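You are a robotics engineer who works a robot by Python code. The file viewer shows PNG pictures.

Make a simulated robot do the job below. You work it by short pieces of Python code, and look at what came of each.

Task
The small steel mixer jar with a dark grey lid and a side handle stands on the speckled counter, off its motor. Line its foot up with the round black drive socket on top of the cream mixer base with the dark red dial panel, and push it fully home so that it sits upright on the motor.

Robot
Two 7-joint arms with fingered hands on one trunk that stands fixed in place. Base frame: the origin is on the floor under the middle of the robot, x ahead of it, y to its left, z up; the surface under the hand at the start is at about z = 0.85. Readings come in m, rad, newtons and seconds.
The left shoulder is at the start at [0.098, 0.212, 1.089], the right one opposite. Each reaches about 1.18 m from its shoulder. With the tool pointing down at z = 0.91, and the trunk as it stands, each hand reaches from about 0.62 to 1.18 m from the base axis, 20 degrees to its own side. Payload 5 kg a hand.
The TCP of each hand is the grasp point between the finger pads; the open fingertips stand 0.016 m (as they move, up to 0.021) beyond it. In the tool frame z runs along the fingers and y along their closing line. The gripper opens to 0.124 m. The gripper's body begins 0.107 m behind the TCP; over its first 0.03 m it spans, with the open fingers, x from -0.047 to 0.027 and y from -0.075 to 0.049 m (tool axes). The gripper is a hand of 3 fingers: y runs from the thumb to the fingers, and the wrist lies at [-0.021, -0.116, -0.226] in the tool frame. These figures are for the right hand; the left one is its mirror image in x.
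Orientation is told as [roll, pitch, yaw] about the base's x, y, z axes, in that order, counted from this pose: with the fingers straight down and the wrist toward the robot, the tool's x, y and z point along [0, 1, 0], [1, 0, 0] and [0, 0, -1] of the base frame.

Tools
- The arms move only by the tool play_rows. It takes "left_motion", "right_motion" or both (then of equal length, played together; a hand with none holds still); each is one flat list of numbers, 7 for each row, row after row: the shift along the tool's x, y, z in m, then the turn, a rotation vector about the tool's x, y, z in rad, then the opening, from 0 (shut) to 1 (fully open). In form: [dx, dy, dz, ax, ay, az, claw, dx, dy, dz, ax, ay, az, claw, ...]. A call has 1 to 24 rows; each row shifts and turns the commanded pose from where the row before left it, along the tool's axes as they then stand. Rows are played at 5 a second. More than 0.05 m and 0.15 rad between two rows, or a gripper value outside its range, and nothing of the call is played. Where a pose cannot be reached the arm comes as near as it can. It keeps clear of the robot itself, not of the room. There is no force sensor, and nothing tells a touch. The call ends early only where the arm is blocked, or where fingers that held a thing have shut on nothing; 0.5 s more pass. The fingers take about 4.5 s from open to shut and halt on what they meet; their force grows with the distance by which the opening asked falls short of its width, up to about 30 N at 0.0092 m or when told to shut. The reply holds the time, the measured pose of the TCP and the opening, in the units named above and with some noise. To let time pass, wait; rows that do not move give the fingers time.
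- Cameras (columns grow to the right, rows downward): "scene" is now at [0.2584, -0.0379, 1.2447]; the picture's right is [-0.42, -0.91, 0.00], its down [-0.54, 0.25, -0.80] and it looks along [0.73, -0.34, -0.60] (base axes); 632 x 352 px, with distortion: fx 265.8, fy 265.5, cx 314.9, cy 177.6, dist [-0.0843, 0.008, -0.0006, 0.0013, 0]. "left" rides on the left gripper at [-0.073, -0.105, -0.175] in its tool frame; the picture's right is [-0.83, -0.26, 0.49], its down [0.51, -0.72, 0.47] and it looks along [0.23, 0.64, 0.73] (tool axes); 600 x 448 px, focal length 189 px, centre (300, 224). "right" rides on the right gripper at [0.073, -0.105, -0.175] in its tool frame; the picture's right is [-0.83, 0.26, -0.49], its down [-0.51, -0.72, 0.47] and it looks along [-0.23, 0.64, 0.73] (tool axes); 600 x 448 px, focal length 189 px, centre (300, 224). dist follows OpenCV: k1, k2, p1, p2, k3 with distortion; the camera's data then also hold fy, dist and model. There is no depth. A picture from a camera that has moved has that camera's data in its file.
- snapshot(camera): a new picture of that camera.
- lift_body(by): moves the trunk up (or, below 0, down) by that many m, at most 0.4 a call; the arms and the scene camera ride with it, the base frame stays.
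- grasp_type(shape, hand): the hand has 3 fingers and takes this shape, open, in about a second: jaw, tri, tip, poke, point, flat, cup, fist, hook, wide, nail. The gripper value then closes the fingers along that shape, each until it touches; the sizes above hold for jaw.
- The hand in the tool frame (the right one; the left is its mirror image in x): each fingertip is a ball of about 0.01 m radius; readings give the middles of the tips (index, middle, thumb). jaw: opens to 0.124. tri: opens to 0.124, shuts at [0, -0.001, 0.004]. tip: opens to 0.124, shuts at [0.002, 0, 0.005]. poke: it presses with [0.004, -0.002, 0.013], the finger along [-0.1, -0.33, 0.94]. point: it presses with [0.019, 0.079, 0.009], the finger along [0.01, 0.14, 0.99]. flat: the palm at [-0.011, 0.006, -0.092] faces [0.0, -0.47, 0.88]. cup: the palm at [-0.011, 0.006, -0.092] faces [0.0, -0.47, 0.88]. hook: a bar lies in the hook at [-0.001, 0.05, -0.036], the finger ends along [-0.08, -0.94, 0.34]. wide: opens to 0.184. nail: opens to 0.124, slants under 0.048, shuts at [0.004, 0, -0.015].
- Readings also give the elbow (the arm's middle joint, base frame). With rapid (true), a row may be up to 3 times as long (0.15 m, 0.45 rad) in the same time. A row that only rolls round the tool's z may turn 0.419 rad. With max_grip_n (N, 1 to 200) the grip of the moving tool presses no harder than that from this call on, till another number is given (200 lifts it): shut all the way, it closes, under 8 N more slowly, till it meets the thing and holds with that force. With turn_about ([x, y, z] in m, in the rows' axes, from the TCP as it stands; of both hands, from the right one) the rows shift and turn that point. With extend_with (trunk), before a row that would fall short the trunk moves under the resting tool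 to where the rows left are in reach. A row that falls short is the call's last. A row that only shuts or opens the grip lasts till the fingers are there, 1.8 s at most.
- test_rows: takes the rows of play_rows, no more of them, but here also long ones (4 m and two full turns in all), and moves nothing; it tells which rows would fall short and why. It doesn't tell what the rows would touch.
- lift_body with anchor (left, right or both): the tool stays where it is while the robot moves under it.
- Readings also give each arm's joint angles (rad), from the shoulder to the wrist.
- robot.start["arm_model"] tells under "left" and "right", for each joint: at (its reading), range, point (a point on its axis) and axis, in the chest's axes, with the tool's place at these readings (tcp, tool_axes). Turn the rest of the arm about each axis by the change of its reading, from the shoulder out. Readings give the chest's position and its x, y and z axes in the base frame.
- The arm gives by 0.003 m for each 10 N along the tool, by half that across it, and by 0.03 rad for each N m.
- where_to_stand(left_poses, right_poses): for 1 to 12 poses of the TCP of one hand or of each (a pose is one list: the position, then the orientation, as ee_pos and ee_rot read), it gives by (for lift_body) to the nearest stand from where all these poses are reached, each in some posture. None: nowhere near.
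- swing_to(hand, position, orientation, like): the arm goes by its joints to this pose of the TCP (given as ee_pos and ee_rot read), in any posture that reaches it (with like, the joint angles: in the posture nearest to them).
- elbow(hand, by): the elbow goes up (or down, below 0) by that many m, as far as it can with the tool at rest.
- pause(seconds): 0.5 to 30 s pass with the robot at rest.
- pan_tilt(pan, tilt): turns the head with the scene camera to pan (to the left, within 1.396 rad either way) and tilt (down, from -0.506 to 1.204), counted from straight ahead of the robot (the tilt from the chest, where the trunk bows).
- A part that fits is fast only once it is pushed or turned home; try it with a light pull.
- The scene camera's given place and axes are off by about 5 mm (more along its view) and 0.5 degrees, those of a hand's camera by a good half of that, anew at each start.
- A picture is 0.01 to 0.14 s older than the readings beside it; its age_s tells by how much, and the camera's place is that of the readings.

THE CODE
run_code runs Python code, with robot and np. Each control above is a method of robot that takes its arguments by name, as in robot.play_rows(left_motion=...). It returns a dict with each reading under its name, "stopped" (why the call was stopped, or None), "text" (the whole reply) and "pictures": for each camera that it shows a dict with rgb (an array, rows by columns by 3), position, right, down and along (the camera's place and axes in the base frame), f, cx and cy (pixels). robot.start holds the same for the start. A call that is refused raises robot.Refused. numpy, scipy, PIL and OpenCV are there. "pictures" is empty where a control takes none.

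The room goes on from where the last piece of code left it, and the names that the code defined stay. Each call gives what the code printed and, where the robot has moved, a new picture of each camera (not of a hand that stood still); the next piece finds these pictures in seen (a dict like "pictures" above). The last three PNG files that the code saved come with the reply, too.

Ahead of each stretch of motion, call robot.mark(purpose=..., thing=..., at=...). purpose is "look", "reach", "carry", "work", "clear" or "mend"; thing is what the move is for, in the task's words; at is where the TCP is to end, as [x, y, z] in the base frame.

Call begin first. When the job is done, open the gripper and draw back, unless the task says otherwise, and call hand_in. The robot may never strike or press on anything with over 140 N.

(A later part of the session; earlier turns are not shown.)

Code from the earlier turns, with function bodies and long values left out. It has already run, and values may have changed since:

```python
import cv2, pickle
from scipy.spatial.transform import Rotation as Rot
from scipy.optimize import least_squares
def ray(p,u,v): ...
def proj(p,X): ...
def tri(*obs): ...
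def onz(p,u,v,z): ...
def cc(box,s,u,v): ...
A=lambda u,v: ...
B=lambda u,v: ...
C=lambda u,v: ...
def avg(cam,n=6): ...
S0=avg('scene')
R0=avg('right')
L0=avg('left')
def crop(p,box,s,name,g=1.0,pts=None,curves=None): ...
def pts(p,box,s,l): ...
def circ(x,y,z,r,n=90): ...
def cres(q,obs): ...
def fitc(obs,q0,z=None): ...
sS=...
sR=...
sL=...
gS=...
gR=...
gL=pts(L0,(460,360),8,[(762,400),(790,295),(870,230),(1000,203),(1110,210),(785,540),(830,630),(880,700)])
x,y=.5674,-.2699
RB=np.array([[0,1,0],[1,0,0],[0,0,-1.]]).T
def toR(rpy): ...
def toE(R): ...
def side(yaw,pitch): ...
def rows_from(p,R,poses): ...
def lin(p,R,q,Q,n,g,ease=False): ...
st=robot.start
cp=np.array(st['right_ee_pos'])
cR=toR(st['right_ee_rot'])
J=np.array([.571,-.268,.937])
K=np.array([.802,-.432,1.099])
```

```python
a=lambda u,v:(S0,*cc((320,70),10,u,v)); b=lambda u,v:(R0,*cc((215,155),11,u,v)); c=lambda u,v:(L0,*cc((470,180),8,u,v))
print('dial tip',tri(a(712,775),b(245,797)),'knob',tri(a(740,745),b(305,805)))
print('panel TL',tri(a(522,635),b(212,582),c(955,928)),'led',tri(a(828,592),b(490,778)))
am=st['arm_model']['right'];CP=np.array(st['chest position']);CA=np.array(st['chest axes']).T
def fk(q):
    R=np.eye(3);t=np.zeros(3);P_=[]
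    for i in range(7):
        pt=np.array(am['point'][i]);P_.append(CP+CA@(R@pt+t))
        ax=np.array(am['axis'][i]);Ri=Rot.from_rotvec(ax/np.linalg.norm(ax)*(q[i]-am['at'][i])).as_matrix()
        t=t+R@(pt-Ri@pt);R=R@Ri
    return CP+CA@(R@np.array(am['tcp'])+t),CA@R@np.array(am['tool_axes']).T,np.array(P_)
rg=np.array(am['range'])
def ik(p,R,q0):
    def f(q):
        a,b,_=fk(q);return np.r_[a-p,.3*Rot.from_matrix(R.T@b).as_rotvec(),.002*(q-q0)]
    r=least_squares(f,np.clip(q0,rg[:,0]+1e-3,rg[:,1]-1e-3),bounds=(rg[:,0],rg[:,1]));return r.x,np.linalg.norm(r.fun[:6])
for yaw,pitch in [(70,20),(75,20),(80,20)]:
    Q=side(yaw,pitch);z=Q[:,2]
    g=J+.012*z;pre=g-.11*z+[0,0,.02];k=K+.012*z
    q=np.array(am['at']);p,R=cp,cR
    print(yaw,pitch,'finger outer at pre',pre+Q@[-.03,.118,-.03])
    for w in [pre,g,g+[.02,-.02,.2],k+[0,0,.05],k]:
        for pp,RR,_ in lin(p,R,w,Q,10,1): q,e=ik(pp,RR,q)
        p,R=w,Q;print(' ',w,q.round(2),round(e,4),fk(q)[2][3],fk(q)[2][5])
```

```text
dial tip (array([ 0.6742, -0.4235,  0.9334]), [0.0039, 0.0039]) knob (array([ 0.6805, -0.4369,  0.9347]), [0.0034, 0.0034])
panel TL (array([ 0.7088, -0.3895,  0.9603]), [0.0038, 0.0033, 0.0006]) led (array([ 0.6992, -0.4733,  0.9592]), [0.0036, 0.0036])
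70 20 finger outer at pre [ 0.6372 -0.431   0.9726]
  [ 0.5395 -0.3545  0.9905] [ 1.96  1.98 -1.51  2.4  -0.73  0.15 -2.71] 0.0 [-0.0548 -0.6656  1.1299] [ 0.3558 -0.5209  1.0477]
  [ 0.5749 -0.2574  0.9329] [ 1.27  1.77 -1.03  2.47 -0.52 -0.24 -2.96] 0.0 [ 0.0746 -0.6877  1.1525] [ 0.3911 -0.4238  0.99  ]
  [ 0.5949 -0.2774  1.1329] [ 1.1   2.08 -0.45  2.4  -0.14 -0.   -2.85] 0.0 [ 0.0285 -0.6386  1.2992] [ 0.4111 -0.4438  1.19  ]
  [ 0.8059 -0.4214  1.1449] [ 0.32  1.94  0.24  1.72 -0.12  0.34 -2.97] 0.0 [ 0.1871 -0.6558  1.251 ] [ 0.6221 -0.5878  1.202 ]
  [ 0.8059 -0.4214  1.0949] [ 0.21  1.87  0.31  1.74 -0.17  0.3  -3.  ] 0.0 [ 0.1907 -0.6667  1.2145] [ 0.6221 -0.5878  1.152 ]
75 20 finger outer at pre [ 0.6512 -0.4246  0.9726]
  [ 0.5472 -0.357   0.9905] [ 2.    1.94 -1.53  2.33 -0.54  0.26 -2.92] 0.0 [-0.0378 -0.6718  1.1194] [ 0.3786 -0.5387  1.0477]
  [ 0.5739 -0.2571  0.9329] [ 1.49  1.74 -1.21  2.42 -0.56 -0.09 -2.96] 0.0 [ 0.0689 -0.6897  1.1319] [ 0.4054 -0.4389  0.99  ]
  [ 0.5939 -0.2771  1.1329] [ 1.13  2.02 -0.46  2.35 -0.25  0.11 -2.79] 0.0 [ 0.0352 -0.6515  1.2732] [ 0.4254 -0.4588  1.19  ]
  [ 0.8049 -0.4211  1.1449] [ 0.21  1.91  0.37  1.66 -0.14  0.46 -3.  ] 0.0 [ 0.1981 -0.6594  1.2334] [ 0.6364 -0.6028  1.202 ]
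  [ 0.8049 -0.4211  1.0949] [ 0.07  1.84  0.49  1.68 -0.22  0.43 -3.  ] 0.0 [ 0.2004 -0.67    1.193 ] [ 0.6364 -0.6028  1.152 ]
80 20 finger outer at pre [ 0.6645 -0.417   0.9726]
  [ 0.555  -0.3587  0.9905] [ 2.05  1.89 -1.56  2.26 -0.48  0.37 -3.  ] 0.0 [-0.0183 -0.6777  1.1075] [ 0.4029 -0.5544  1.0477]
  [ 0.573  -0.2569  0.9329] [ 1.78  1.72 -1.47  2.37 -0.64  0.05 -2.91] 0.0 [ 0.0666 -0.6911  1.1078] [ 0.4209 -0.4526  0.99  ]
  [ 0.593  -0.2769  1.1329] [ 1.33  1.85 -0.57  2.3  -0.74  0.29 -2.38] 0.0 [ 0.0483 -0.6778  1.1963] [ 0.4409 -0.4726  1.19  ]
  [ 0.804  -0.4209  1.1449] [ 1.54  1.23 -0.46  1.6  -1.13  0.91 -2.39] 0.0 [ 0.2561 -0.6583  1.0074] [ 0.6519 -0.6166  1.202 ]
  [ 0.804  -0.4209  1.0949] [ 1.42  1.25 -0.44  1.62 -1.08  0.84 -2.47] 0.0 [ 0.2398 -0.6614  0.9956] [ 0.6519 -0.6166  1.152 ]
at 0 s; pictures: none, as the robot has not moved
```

```python
def play(poses,**kw):
    global cp,cR,last
    r=robot.play_rows(right_motion=rows_from(cp,cR,poses),**kw);last=r
    cp,cR=poses[-1][0].copy(),poses[-1][1].copy()
    m=np.array(r['right_ee_pos']);M=toR(r['right_ee_rot'])
    print('stopped',r['stopped'],'t',r['time_s'],'pos',m,'err',m-cp,'rot err',Rot.from_matrix(M@cR.T).as_rotvec(),'gap',r['right_finger_gap'])
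    print(' tips',r['right_fingertips'],'q',r['right_joint angles'],'elbow',r['right_elbow'],'chest',r.get('chest position'))
    if r['stopped']: print(r['text'])
    return r
Q=side(73,20);zt=Q[:,2]
G=J+.012*zt;pre=G-.095*zt+[0,0,.03]
ps=lin(cp,cR,pre,Q,16,1.,ease=True)
t=robot.test_rows(right_motion=rows_from(cp,cR,ps));print(t['text'])
if 'every row' in t['text']:
    robot.mark(purpose='reach',thing='small steel mixer jar',at=[float(v) for v in G])
    print(robot.grasp_type(shape='wide',hand='right')['text'])
    play(ps)
```

```text
every row is in reach
right fingertips at the last pose, as now bent (base frame): [[0.619, -0.356, 1.001], [0.618, -0.364, 0.978], [0.481, -0.319, 0.994]]
time_s: 0.9
left_ee_pos: [0.8257, -0.0536, 1.3007]
left_ee_rot: [0.002, 0.0, 0.0]
left_finger_gap: 0.1235
left_shape: jaw
left_fingertips: [[-0.0088, 0.0706, 0.0043], [0.0161, 0.0711, 0.0045], [-0.0003, -0.0719, 0.0022]]
left_joint angles: [2.395, 0.11, -0.798, 1.244, 0.846, -2.011, 0.784]
left_elbow: [0.5628, 0.2404, 1.2068]
right_ee_pos: [0.4941, -0.5156, 1.2395]
right_ee_rot: [0.0, -0.003, -0.002]
right_finger_gap: 0.1825
right_shape: wide
right_fingertips: [[0.0098, 0.1005, -0.0178], [-0.0157, 0.1009, -0.017], [-0.0001, -0.1025, -0.018]]
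right_joint angles: [1.3, 2.093, -0.129, 1.969, -1.114, 1.293, -2.848]
right_elbow: [-0.0184, -0.6301, 1.294]
trunk travel left (down, up): [-0.278, 0.285]
chest position: [0.0823, -0.001, 1.1015]
chest axes: [[0.809, 0.0, -0.5878], [0.0, 1.0, 0.0], [0.5878, 0.0, 0.809]]
head pan, tilt: [-0.435, 0.642]
stopped None t 4.6 pos [ 0.5495 -0.3405  0.9943] err [ 0.0013  0.0021 -0.0011] rot err [-0.0043  0.0055  0.0007] gap 0.1834
 tips [[0.0083, 0.1007, -0.0193], [-0.0163, 0.1018, -0.0182], [0.0004, -0.103, -0.0204]] q [1.927, 1.936, -1.461, 2.372, -0.696, 0.187, -2.733] elbow [-0.0332, -0.6722, 1.1309] chest [0.0824, -0.0011, 1.1015]
at 5 s; pictures: scene, right
```

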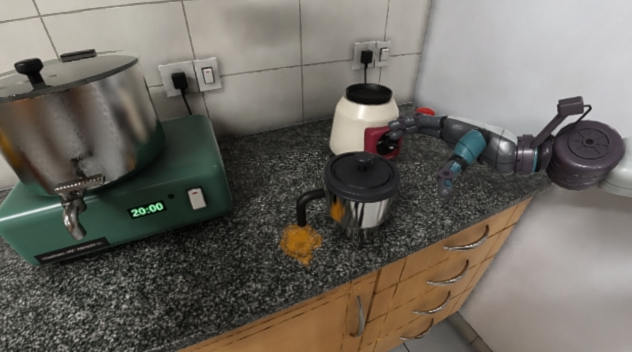

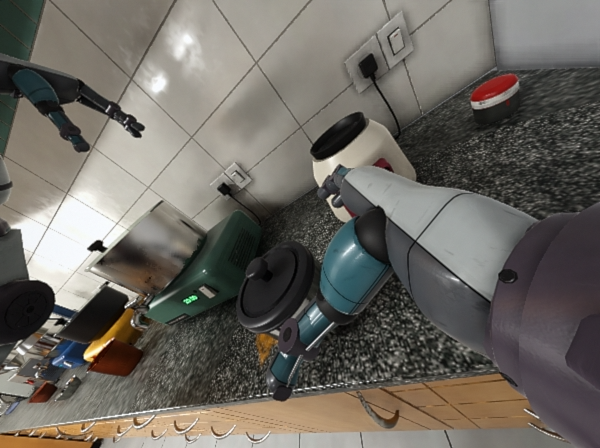

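```python
R1=avg('right');S1=avg('scene')
x,y=.571,-.268
crop(R1,(220,230,340,370),8,'a.png',.55,curves=[circ(x,y,.98,.0546),circ(x,y,.966,.066),circ(x,y,1.006,.016)])
crop(R1,(295,95,425,205),8,'b.png',.55,curves=[circ(.802,-.432,1.028,.056)])
m=np.array(last['right_ee_pos']);M=toR(last['right_ee_rot'])
tips=np.array(last['right_fingertips'])@M.T+m
crop(S1,(360,90,520,220),7,'c.png',.7,curves=[tips])
```

```text
at 5 s; pictures: a.png, b.png, c.png
```

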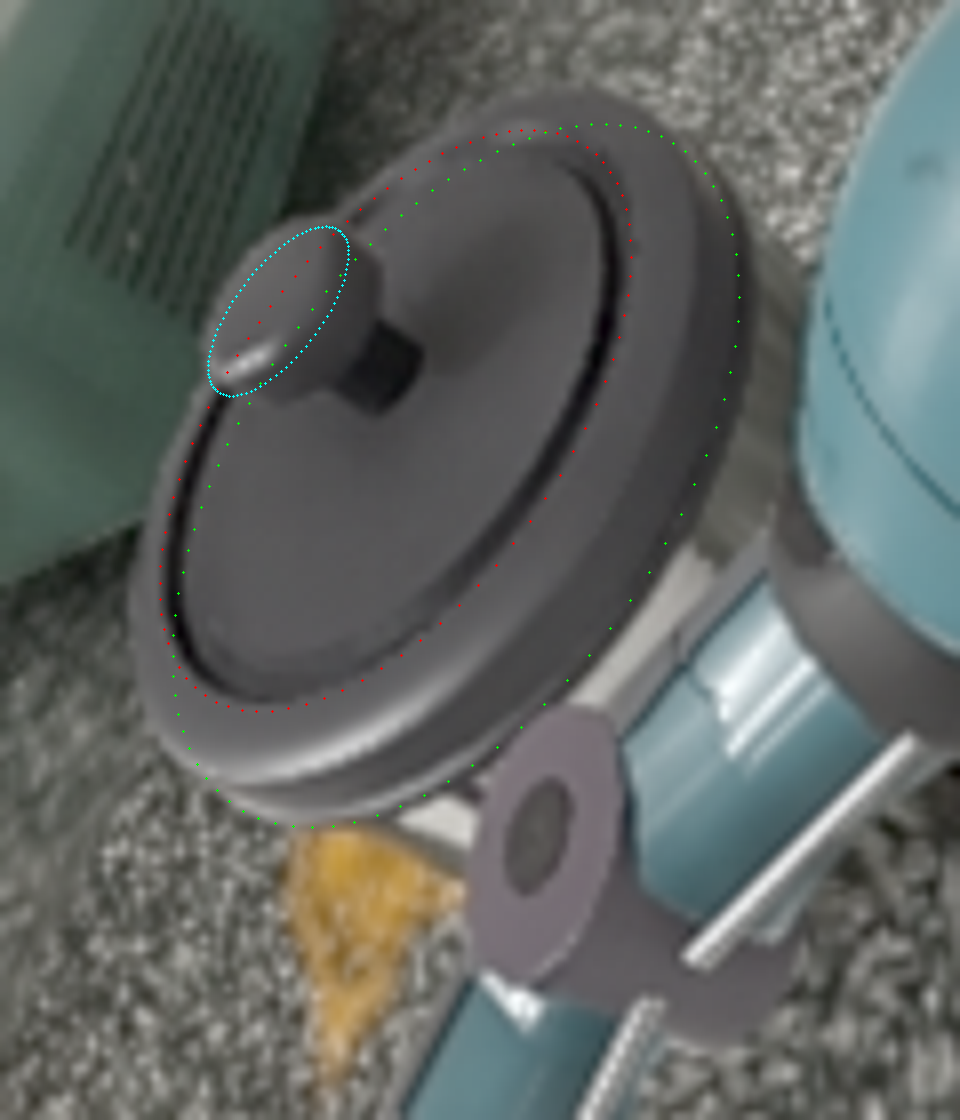

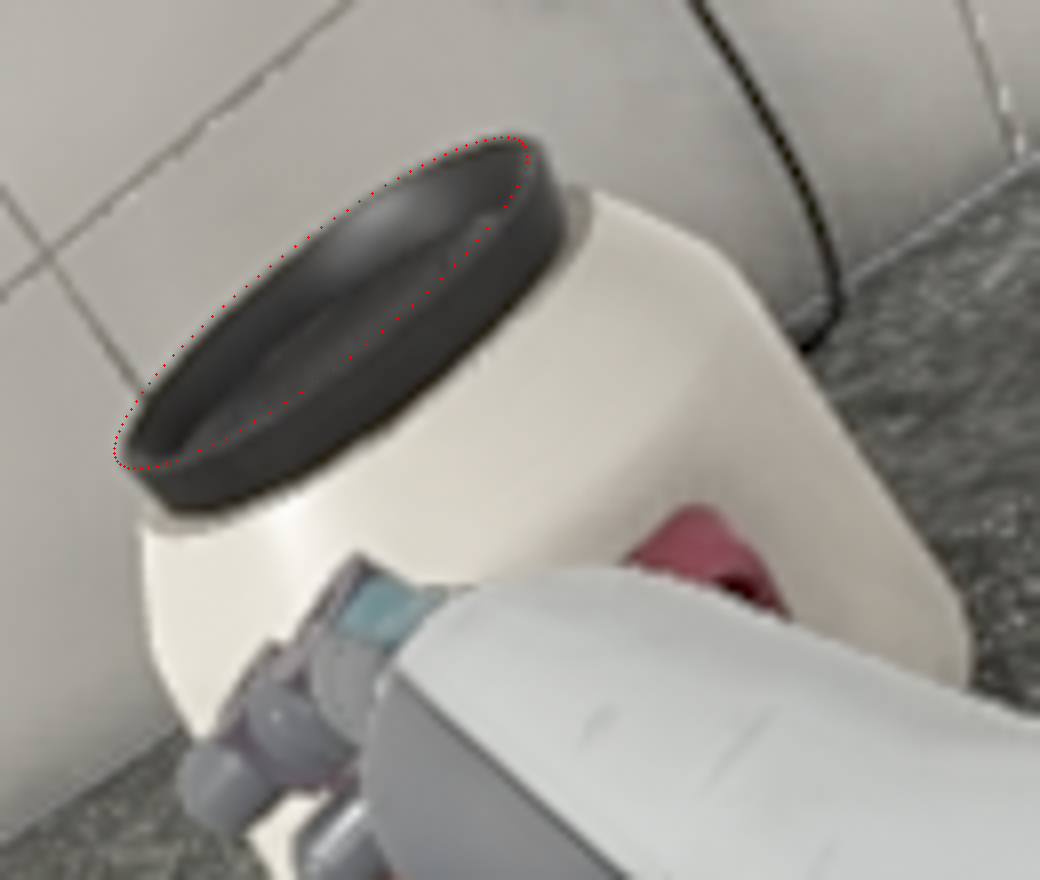

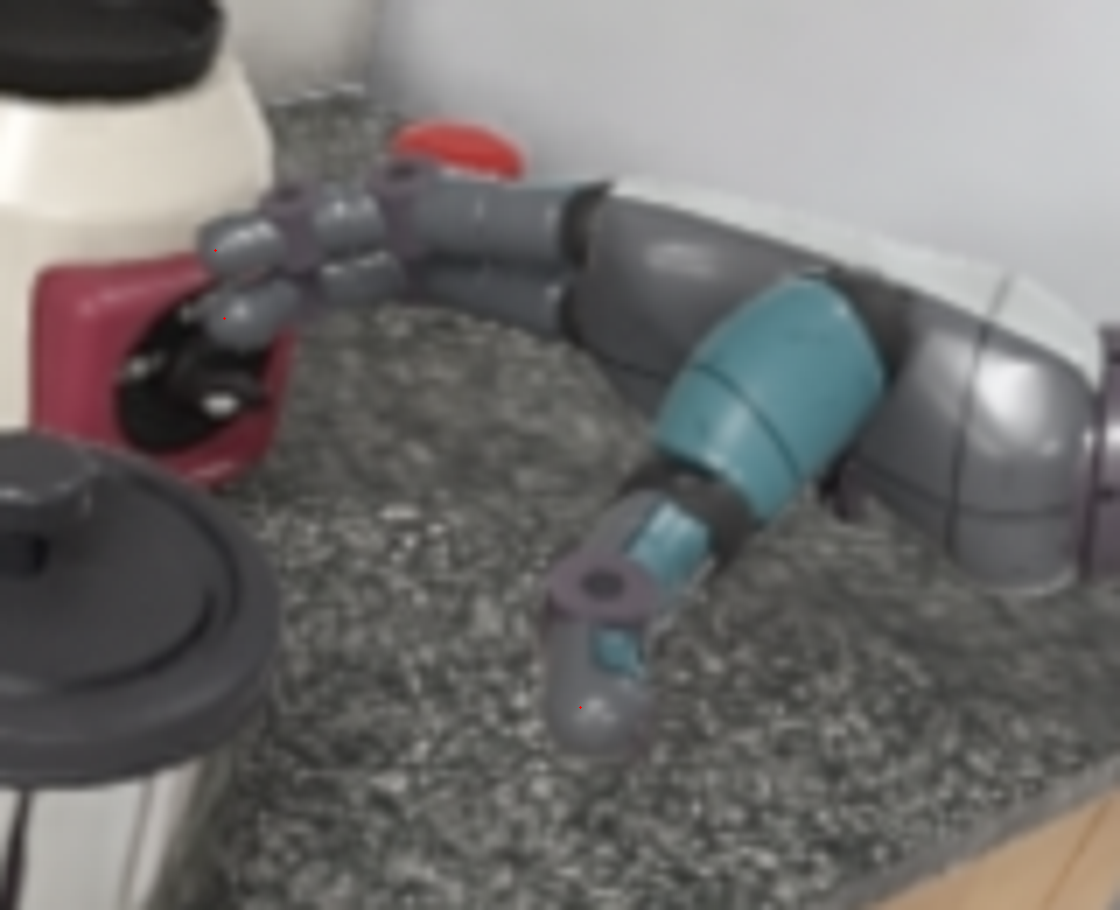

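```python
def ontool(p,u,v,x=0):
    o,d=ray(p,u,v);o=M.T@(o-m);d=M.T@d;return o+d*(x-o[0])/d[0]
for n,(u,v,x) in dict(thumbtip=(598,710,0),thumbj=(600,583,.012),thumb2=(695,490,0),thumb3=(780,380,0),idx_tip=(232,250,.009),idx_j3=(290,195,.02),idx_j2=(400,178,.02),idx_j1=(580,225,.009),mid_j1=(570,315,-.016)).items():
    print(n,ontool(S1,*cc((360,90),7,u-15,v),x))
sR1=pts(R1,(295,95),8,[(122,450),(150,388),(220,315),(300,250),(390,187),(470,143),(520,133),(538,160),(505,220),(430,295),(340,370),(240,435),(160,468)])
print(fitc(sR+sR1,[.8,-.43,1.03,.055]),fitc(sR+sR1+sL,[.8,-.43,1.03,.055]),fitc(sR1,[.8,-.43,1.03,.055],1.028))
gR1=pts(R1,(220,230),8,[(172,590),(185,480),(222,400),(355,215),(540,140),(600,175),(620,260),(600,380),(540,490),(460,585),(280,700),(200,680)])
print(fitc(gR+gR1,[.57,-.27,.98,.055]))
```

```text
thumbtip [ 0.     -0.1036 -0.0208]
thumbj [ 0.012  -0.0813 -0.0338]
thumb2 [ 0.     -0.0527 -0.0717]
thumb3 [ 0.     -0.028  -0.1077]
idx_tip [ 0.009   0.099  -0.0195]
idx_j3 [ 0.02    0.0978 -0.0387]
idx_j2 [ 0.02    0.085  -0.0661]
idx_j1 [ 0.009   0.0482 -0.0987]
mid_j1 [-0.016   0.0453 -0.0925]
(array([ 0.808 , -0.4329,  1.0254,  0.0565]), np.float64(0.47044921418571245)) (array([ 0.8026, -0.4325,  1.0271,  0.056 ]), np.float64(0.6312536207792643)) (array([ 0.798 , -0.4341,  0.0559]), np.float64(0.1692044042744367))
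(array([ 0.5757, -0.2631,  0.9756,  0.0533]), np.float64(0.7027982688786854))
at 5 s; pictures: none, as the robot has not moved
```

```python
J=np.array([.572,-.267,.937])
Q=side(78,7);G=J-Q@np.array([0,.011,-.010])
ps=[]
n=9;w=Rot.from_matrix(cR.T@Q).as_rotvec()
ctrl=G-.05*Q[:,2]
for i in range(1,n+1):
    t=i/n;t=.5*t+.5*(3*t*t-2*t**3)
    ps.append(((1-t)**2*cp+2*t*(1-t)*ctrl+t*t*G,cR@Rot.from_rotvec(w*min(1,t*1.2)).as_matrix(),1.))
off=G-J
t=robot.test_rows(right_motion=rows_from(cp,cR,ps+[(G+[0,0,.05],Q,1),(G+[.04,-.03,.2],Q,1),(K+off+[0,0,.05],Q,1),(K+off-[0,0,.02],Q,1)]));print(G,t['text'])
if 'every row' in t['text']:
    robot.mark(purpose='reach',thing='small steel mixer jar',at=[float(v) for v in G])
    play(ps)
    S2=avg('scene',4);R2=avg('right',4);L2=avg('left',4)
    crop(S2,(280,130,480,290),6,'a.png',.7)
    crop(R2,(180,150,440,420),4,'b.png',.6,curves=[circ(.572,-.267,.98,.0535),circ(.572,-.267,.966,.066),circ(.572,-.267,1.006,.016)])
    crop(L2,(460,330,600,448),6,'c.png',.6)
```

```text
[ 0.5633 -0.255   0.9358] every row is in reach
right fingertips at the last pose, as now bent (base frame): [[0.89, -0.458, 1.088], [0.89, -0.46, 1.063], [0.69, -0.418, 1.079]]
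stopped None t 6.9 pos [ 0.5632 -0.2545  0.9339] err [-0.0001  0.0005 -0.0019] rot err [0.0038 0.0064 0.0034] gap 0.1834
 tips [[0.0083, 0.1007, -0.0193], [-0.0163, 0.1018, -0.0182], [0.0004, -0.103, -0.0204]] q [2.911, 1.876, -2.573, 2.363, -0.602, 0.117, -2.979] elbow [0.0239, -0.6779, 0.9866] chest [0.082, -0.0, 1.1017]
at 7 s; pictures: scene, right, a.png, b.png, c.png
```

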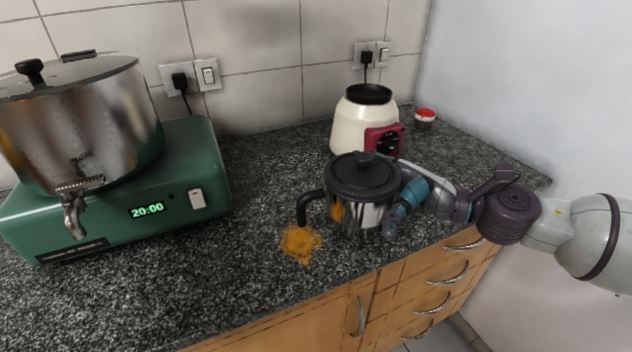

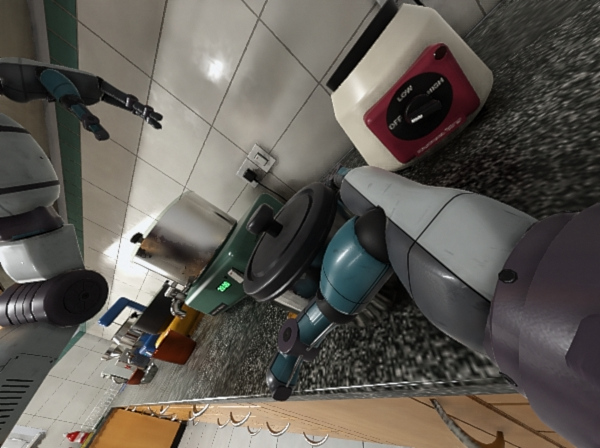

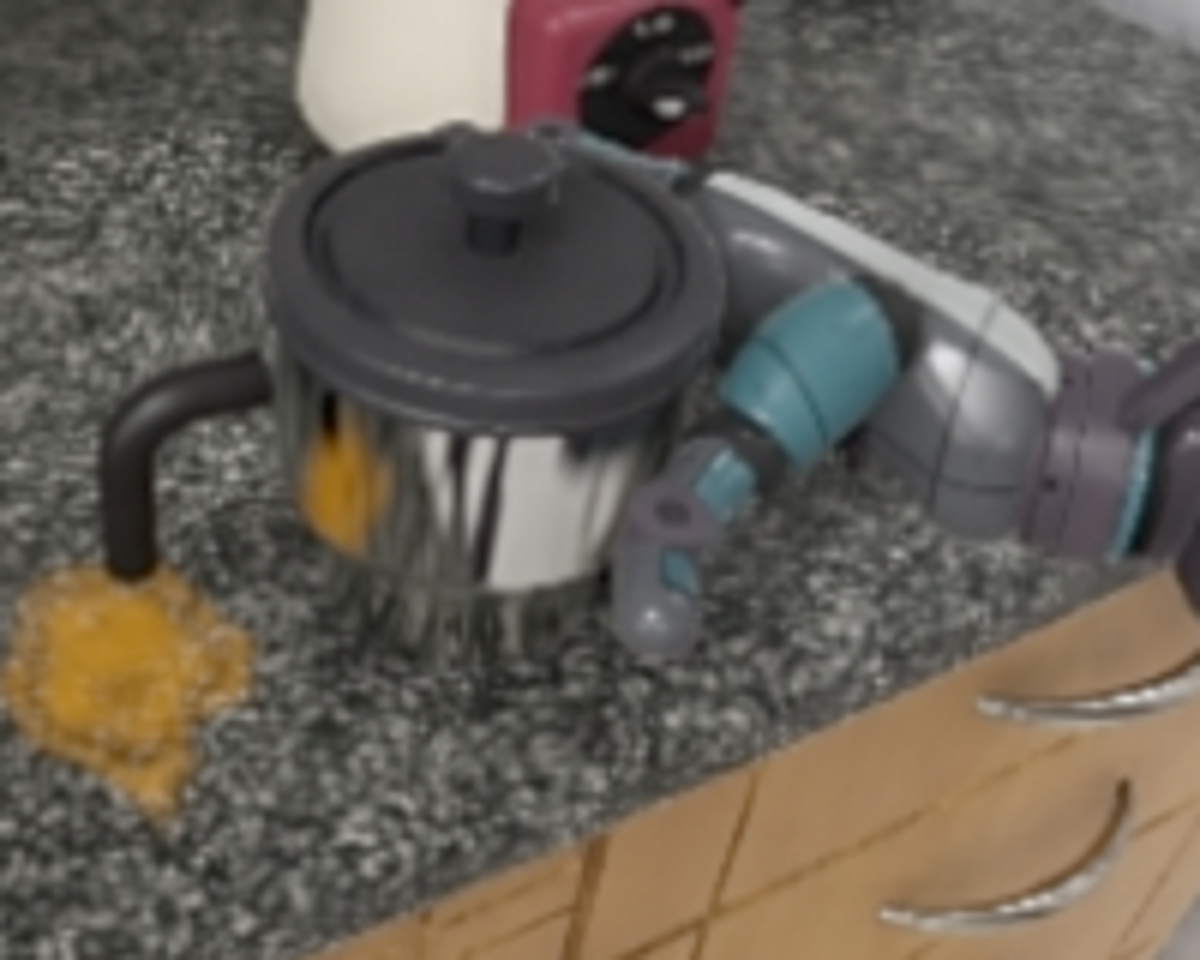

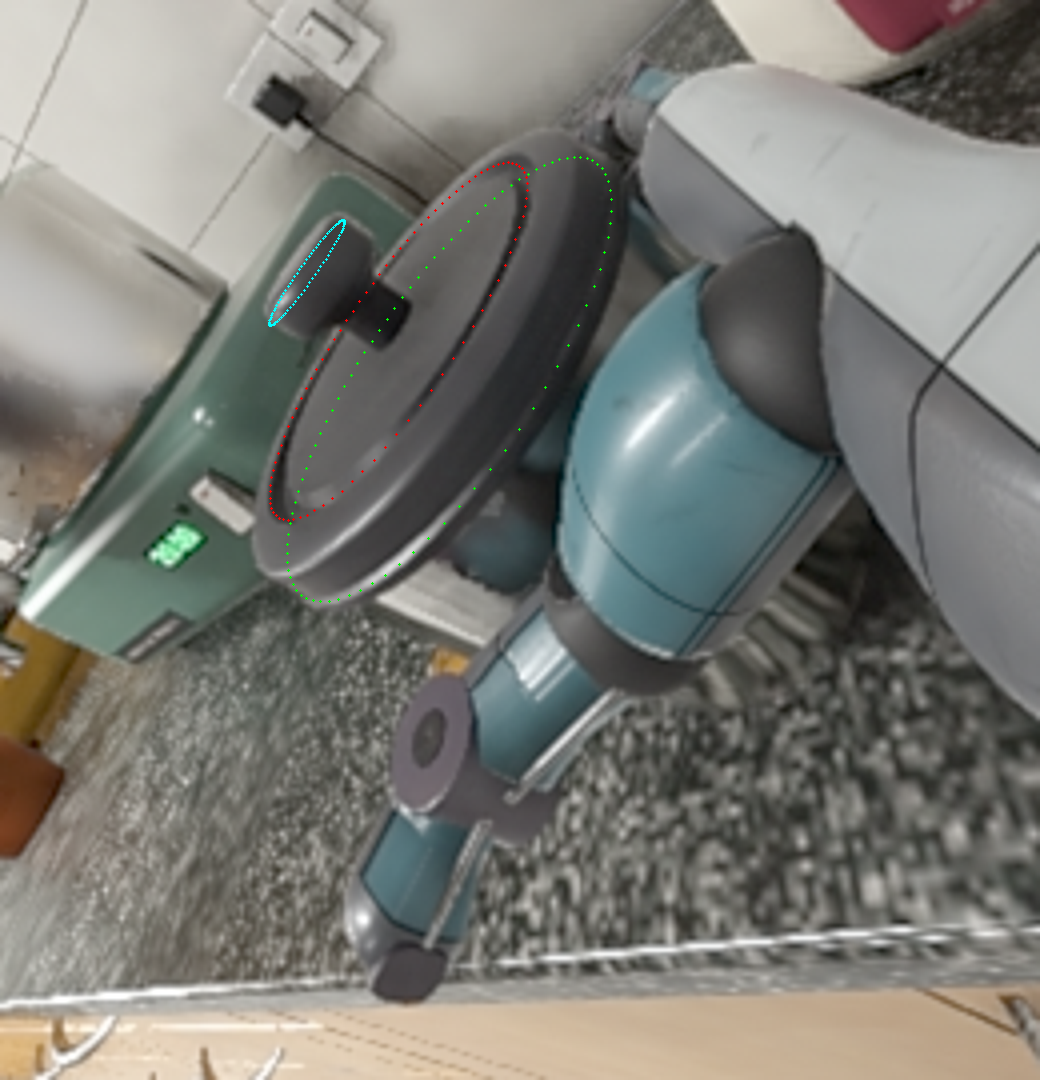

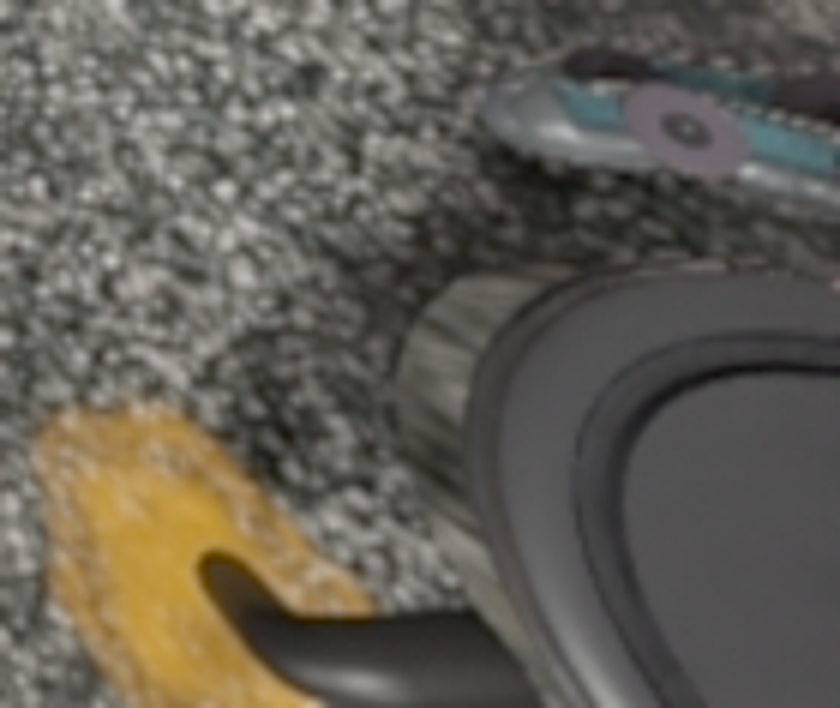

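```python
G2=G+Q@np.array([0,-.001,.007])
robot.mark(purpose='reach',thing='small steel mixer jar',at=[float(v) for v in G2])
play([((G+G2)/2,Q,1.),(G2,Q,.97),(G2,Q,0.),(G2,Q,0.)])
S3=avg('scene',4);R3=avg('right',4);L3=avg('left',4)
crop(S3,(280,130,480,290),6,'a.png',.7)
crop(R3,(180,150,440,420),4,'b.png',.6,curves=[circ(.572,-.267,.98,.0535),circ(.572,-.267,.966,.066),circ(.572,-.267,1.006,.016)])
crop(L3,(460,330,600,448),6,'c.png',.6)
```

```text
stopped stopped in row 4 (right hand): the held thing left the tool; the commanded pose is now the measured one t 8.8 pos [ 0.564  -0.2471  0.934 ] err [ 0.0002  0.0009 -0.0009] rot err [-0.0029  0.0088  0.0035] gap 0.1533
 tips [[0.0082, 0.0756, -0.0034], [-0.0151, 0.0808, -0.0047], [-0.0004, -0.0665, 0.0011]] q [2.897, 1.854, -2.567, 2.374, -0.604, 0.091, -2.972] elbow [0.0316, -0.6777, 0.9935] chest [0.082, -0.0001, 1.1017]
time_s: 8.8
left_ee_pos: [0.8257, -0.0538, 1.3006]
left_ee_rot: [0.002, 0.0, 0.0]
left_finger_gap: 0.1235
left_shape: jaw
left_fingertips: [[-0.0088, 0.0706, 0.0043], [0.0161, 0.0711, 0.0045], [-0.0003, -0.0719, 0.0022]]
left_joint angles: [2.391, 0.108, -0.794, 1.246, 0.841, -2.012, 0.782]
left_elbow: [0.5622, 0.2377, 1.2114]
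right_ee_pos: [0.564, -0.2471, 0.934]
right_ee_rot: [1.444, 0.008, -0.206]
right_finger_gap: 0.1533
right_shape: wide
right_fingertips: [[0.0082, 0.0756, -0.0034], [-0.0151, 0.0808, -0.0047], [-0.0004, -0.0665, 0.0011]]
right_joint angles: [2.897, 1.854, -2.567, 2.374, -0.604, 0.091, -2.972]
right_elbow: [0.0316, -0.6777, 0.9935]
right joints allow a turn about the tool's z of: [0.0, 0.0]
trunk travel left (down, up): [-0.279, 0.285]
chest position: [0.082, -0.0001, 1.1017]
chest axes: [[0.8092, 0.0, -0.5875], [0.0, 1.0, 0.0001], [0.5875, -0.0001, 0.8092]]
head pan, tilt: [-0.435, 0.642]
stopped in row 4 (right hand): the held thing left the tool; the commanded pose is now the measured one
at 9 s; pictures: scene, right, a.png, b.png, c.png
```

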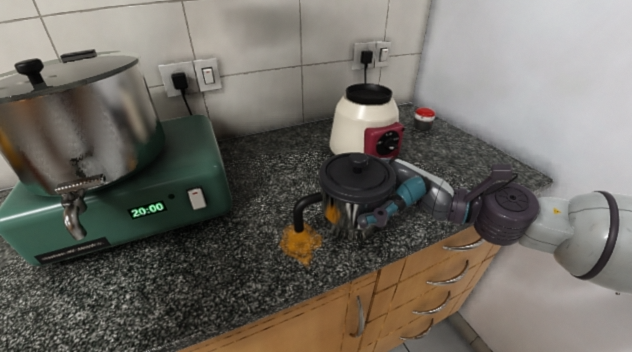

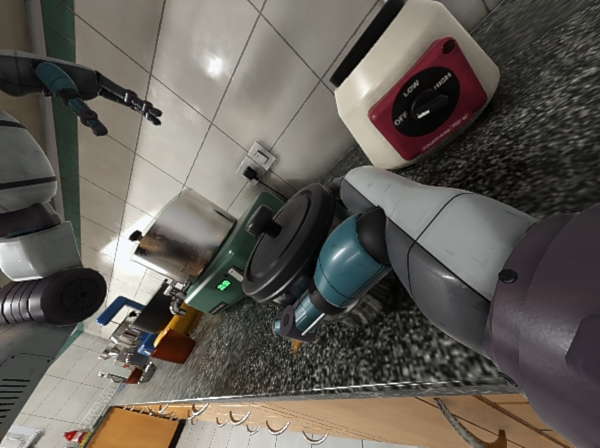

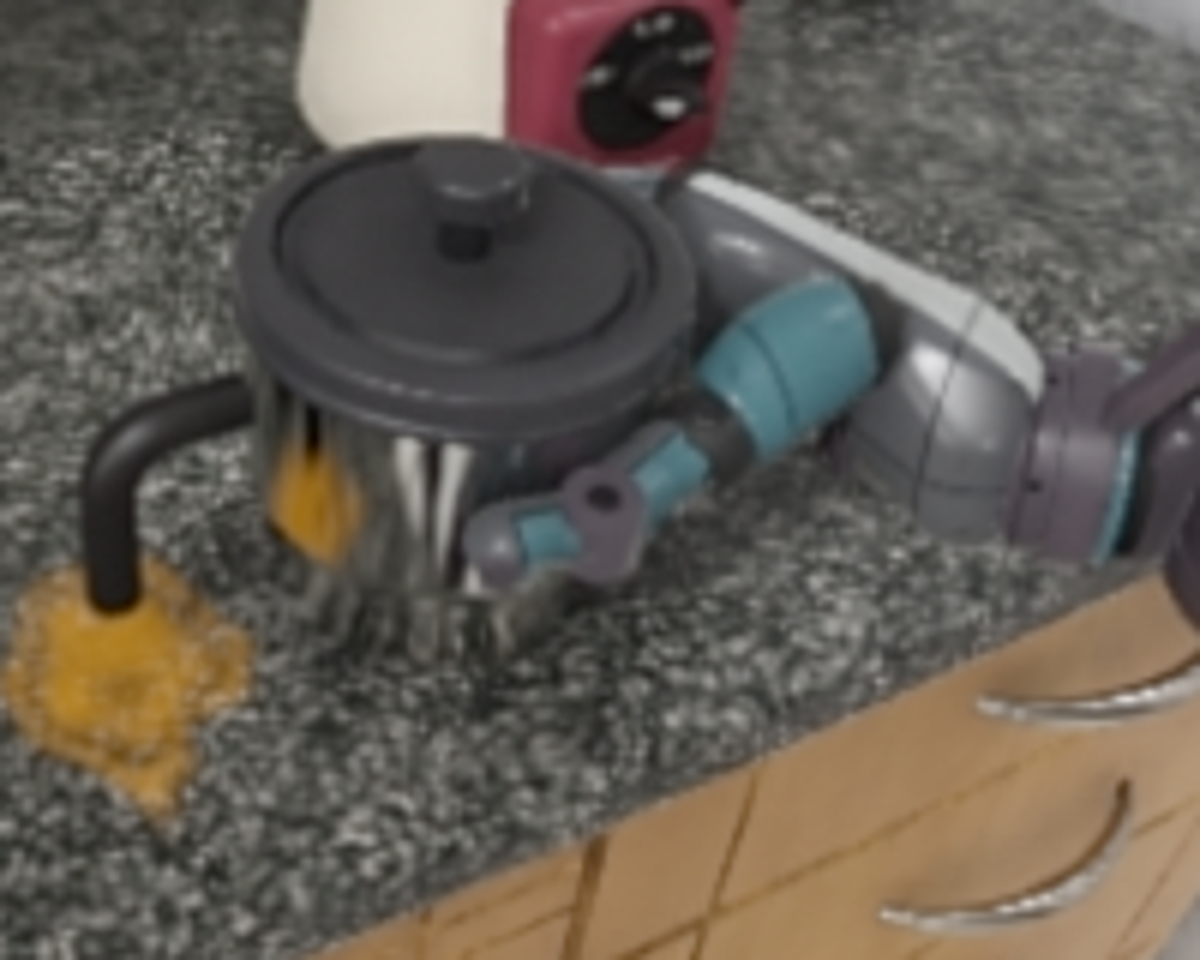

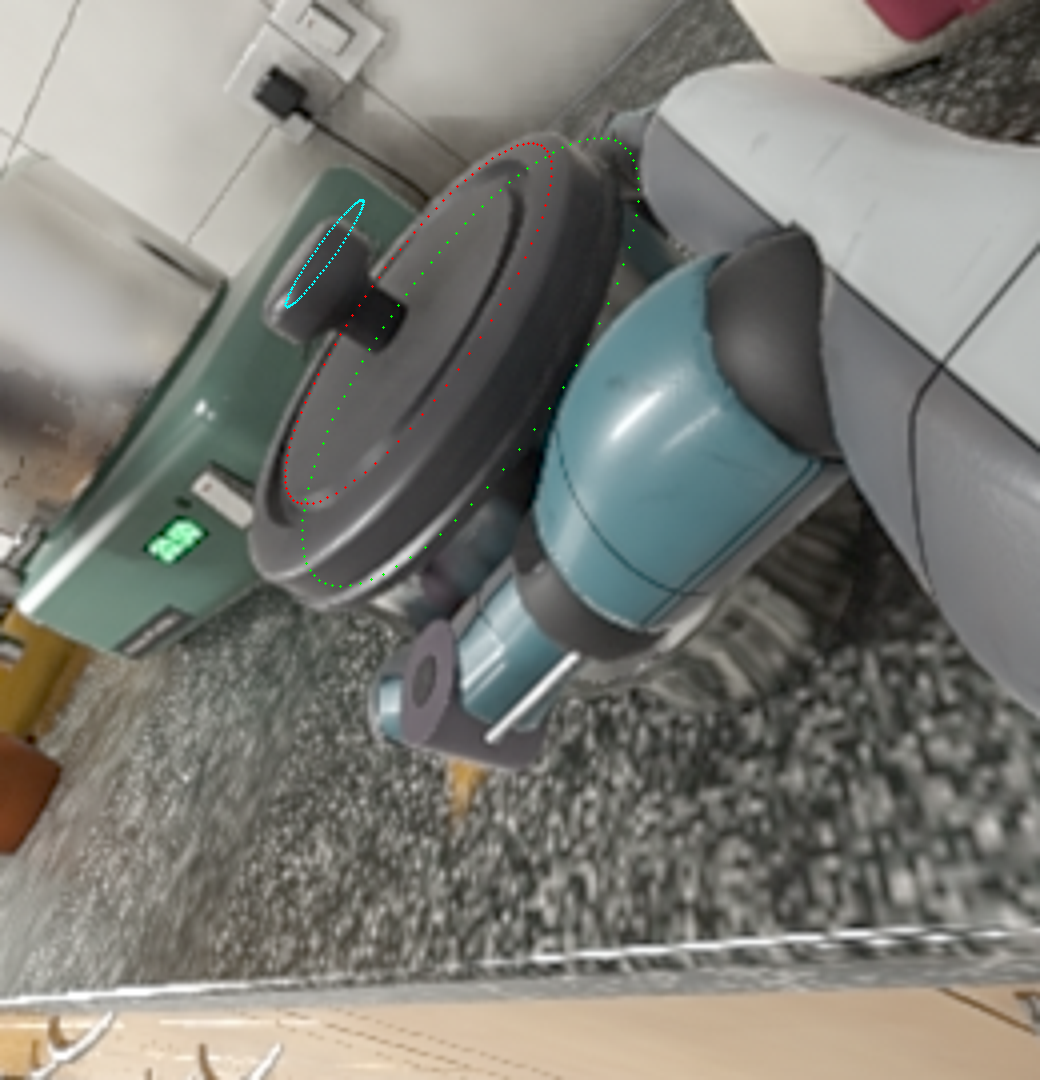

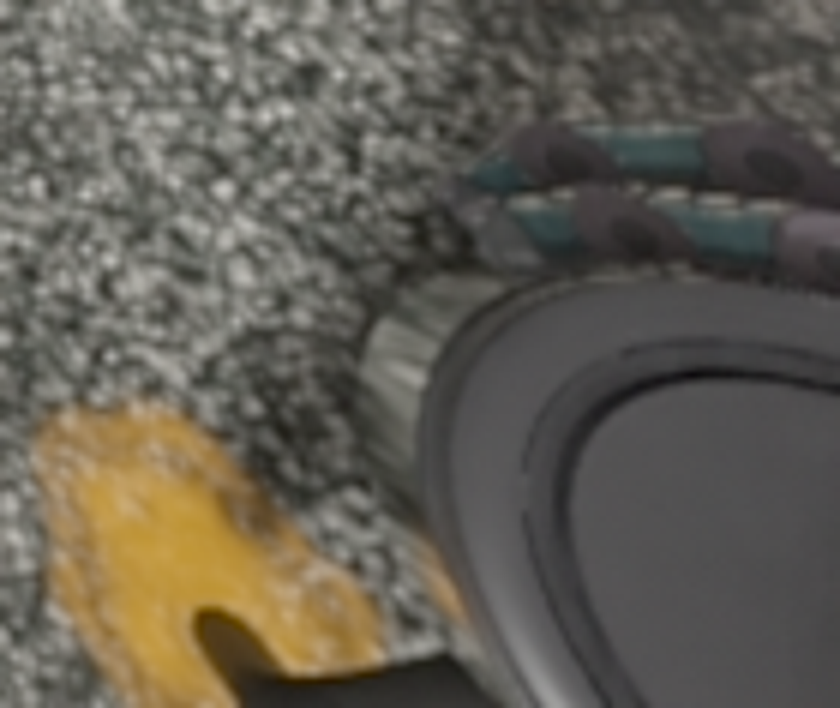

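```python
def sync():
    global cp,cR
    cp=np.array(last['right_ee_pos']);cR=toR(last['right_ee_rot'])
sync()
play([(cp,cR,0.),(cp,cR,0.)])
S3=avg('scene',4);R3=avg('right',4);L3=avg('left',4)
crop(S3,(280,130,480,290),6,'a.png',.7)
crop(R3,(180,150,440,420),4,'b.png',.6,curves=[circ(.572,-.267,.98,.0535),circ(.572,-.267,.966,.066),circ(.572,-.267,1.006,.016)])
crop(L3,(460,330,600,448),6,'c.png',.6)
```

```text
stopped None t 9.7 pos [ 0.5641 -0.2474  0.9344] err [ 0.0001 -0.0003  0.0004] rot err [0. 0. 0.] gap 0.1379
 tips [[0.0083, 0.0736, 0.0004], [-0.0148, 0.0722, 0.0015], [0.0003, -0.067, 0.0021]] q [2.899, 1.855, -2.567, 2.374, -0.604, 0.091, -2.972] elbow [0.0308, -0.675, 0.9924] chest [0.082, -0.0001, 1.1017]
at 10 s; pictures: scene, right, a.png, b.png, c.png
```

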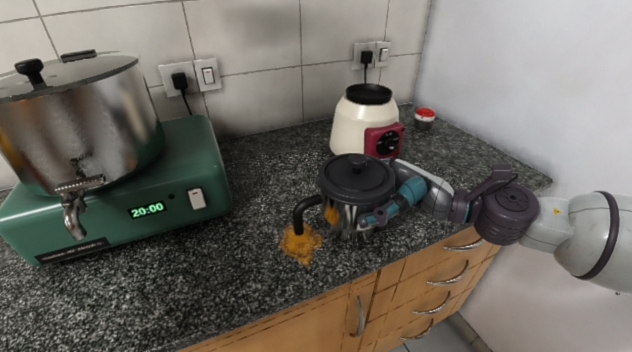

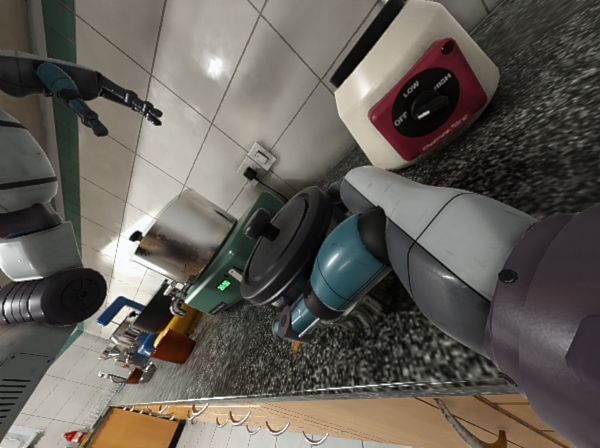

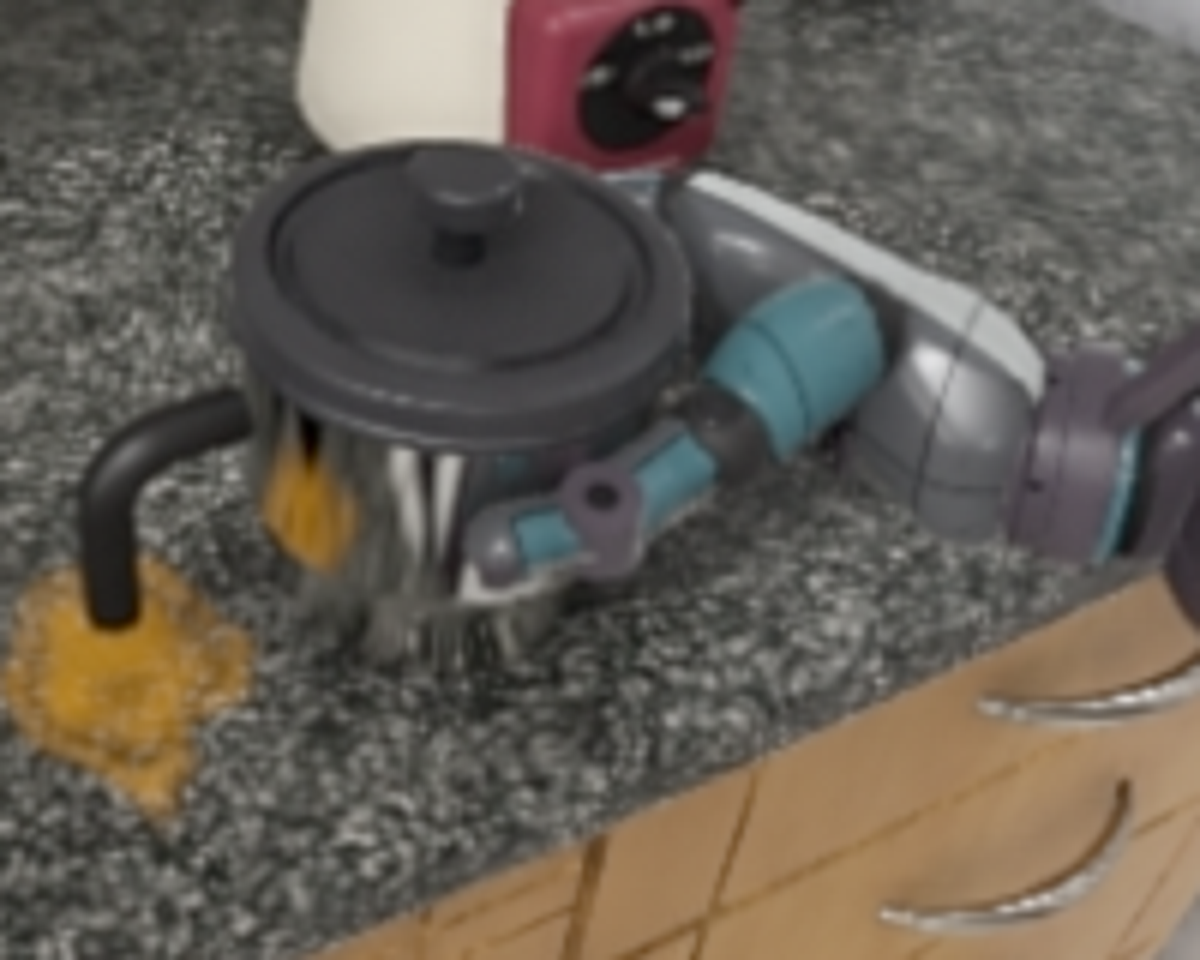

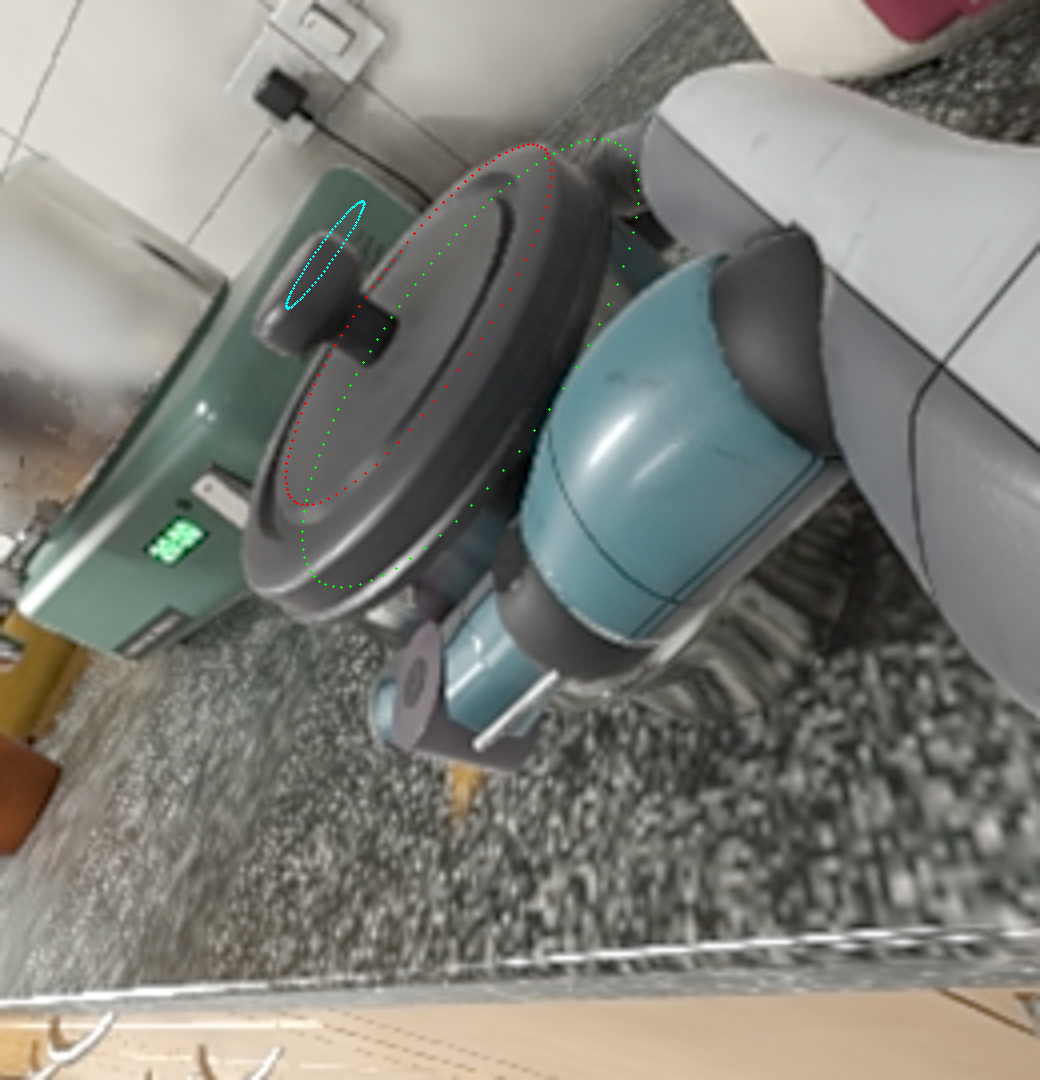

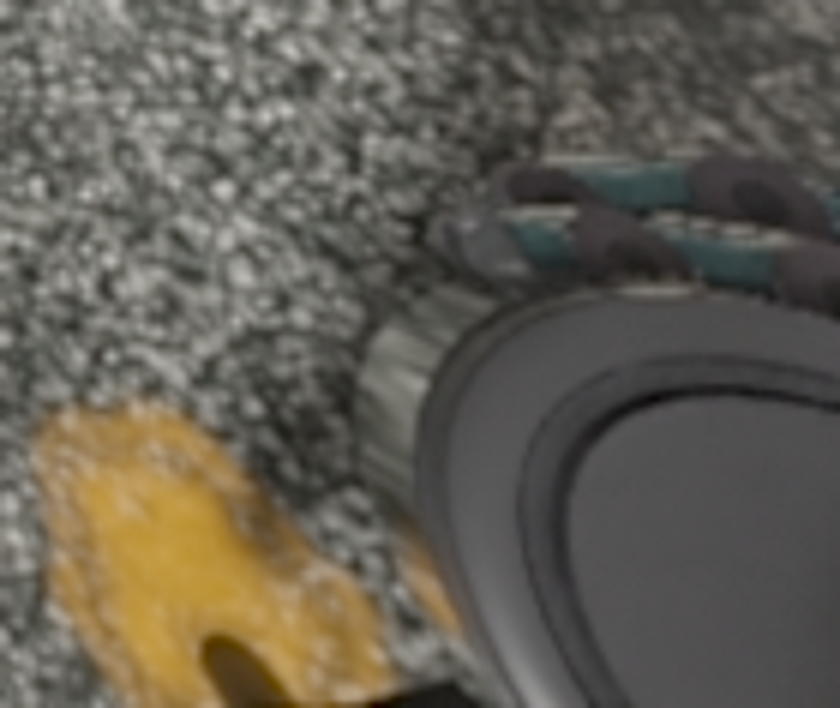

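```python
Gp,GR=cp.copy(),cR.copy()
robot.mark(purpose='carry',thing='small steel mixer jar',at=[.798,-.422,1.096])
play([(Gp+[0,0,h],GR,0.) for h in (.004,.012,.024,.035)])
S4=avg('scene',4);R4=avg('right',4);L4=avg('left',4)
crop(S4,(280,110,480,270),6,'a.png',.7)
crop(R4,(180,150,440,420),4,'b.png',.6)
```

```text
stopped None t 11.0 pos [ 0.5645 -0.2484  0.9695] err [ 0.0005 -0.0013  0.0005] rot err [-0.0033 -0.0013  0.002 ] gap 0.1203
 tips [[0.0063, 0.0733, 0.0036], [-0.0169, 0.0708, 0.0045], [0.0005, -0.0665, 0.0043]] q [2.712, 1.812, -2.328, 2.4, -0.611, 0.075, -2.88] elbow [0.0339, -0.6828, 1.0253] chest [0.0821, -0.0001, 1.1017]
at 11 s; pictures: scene, right, a.png, b.png
```

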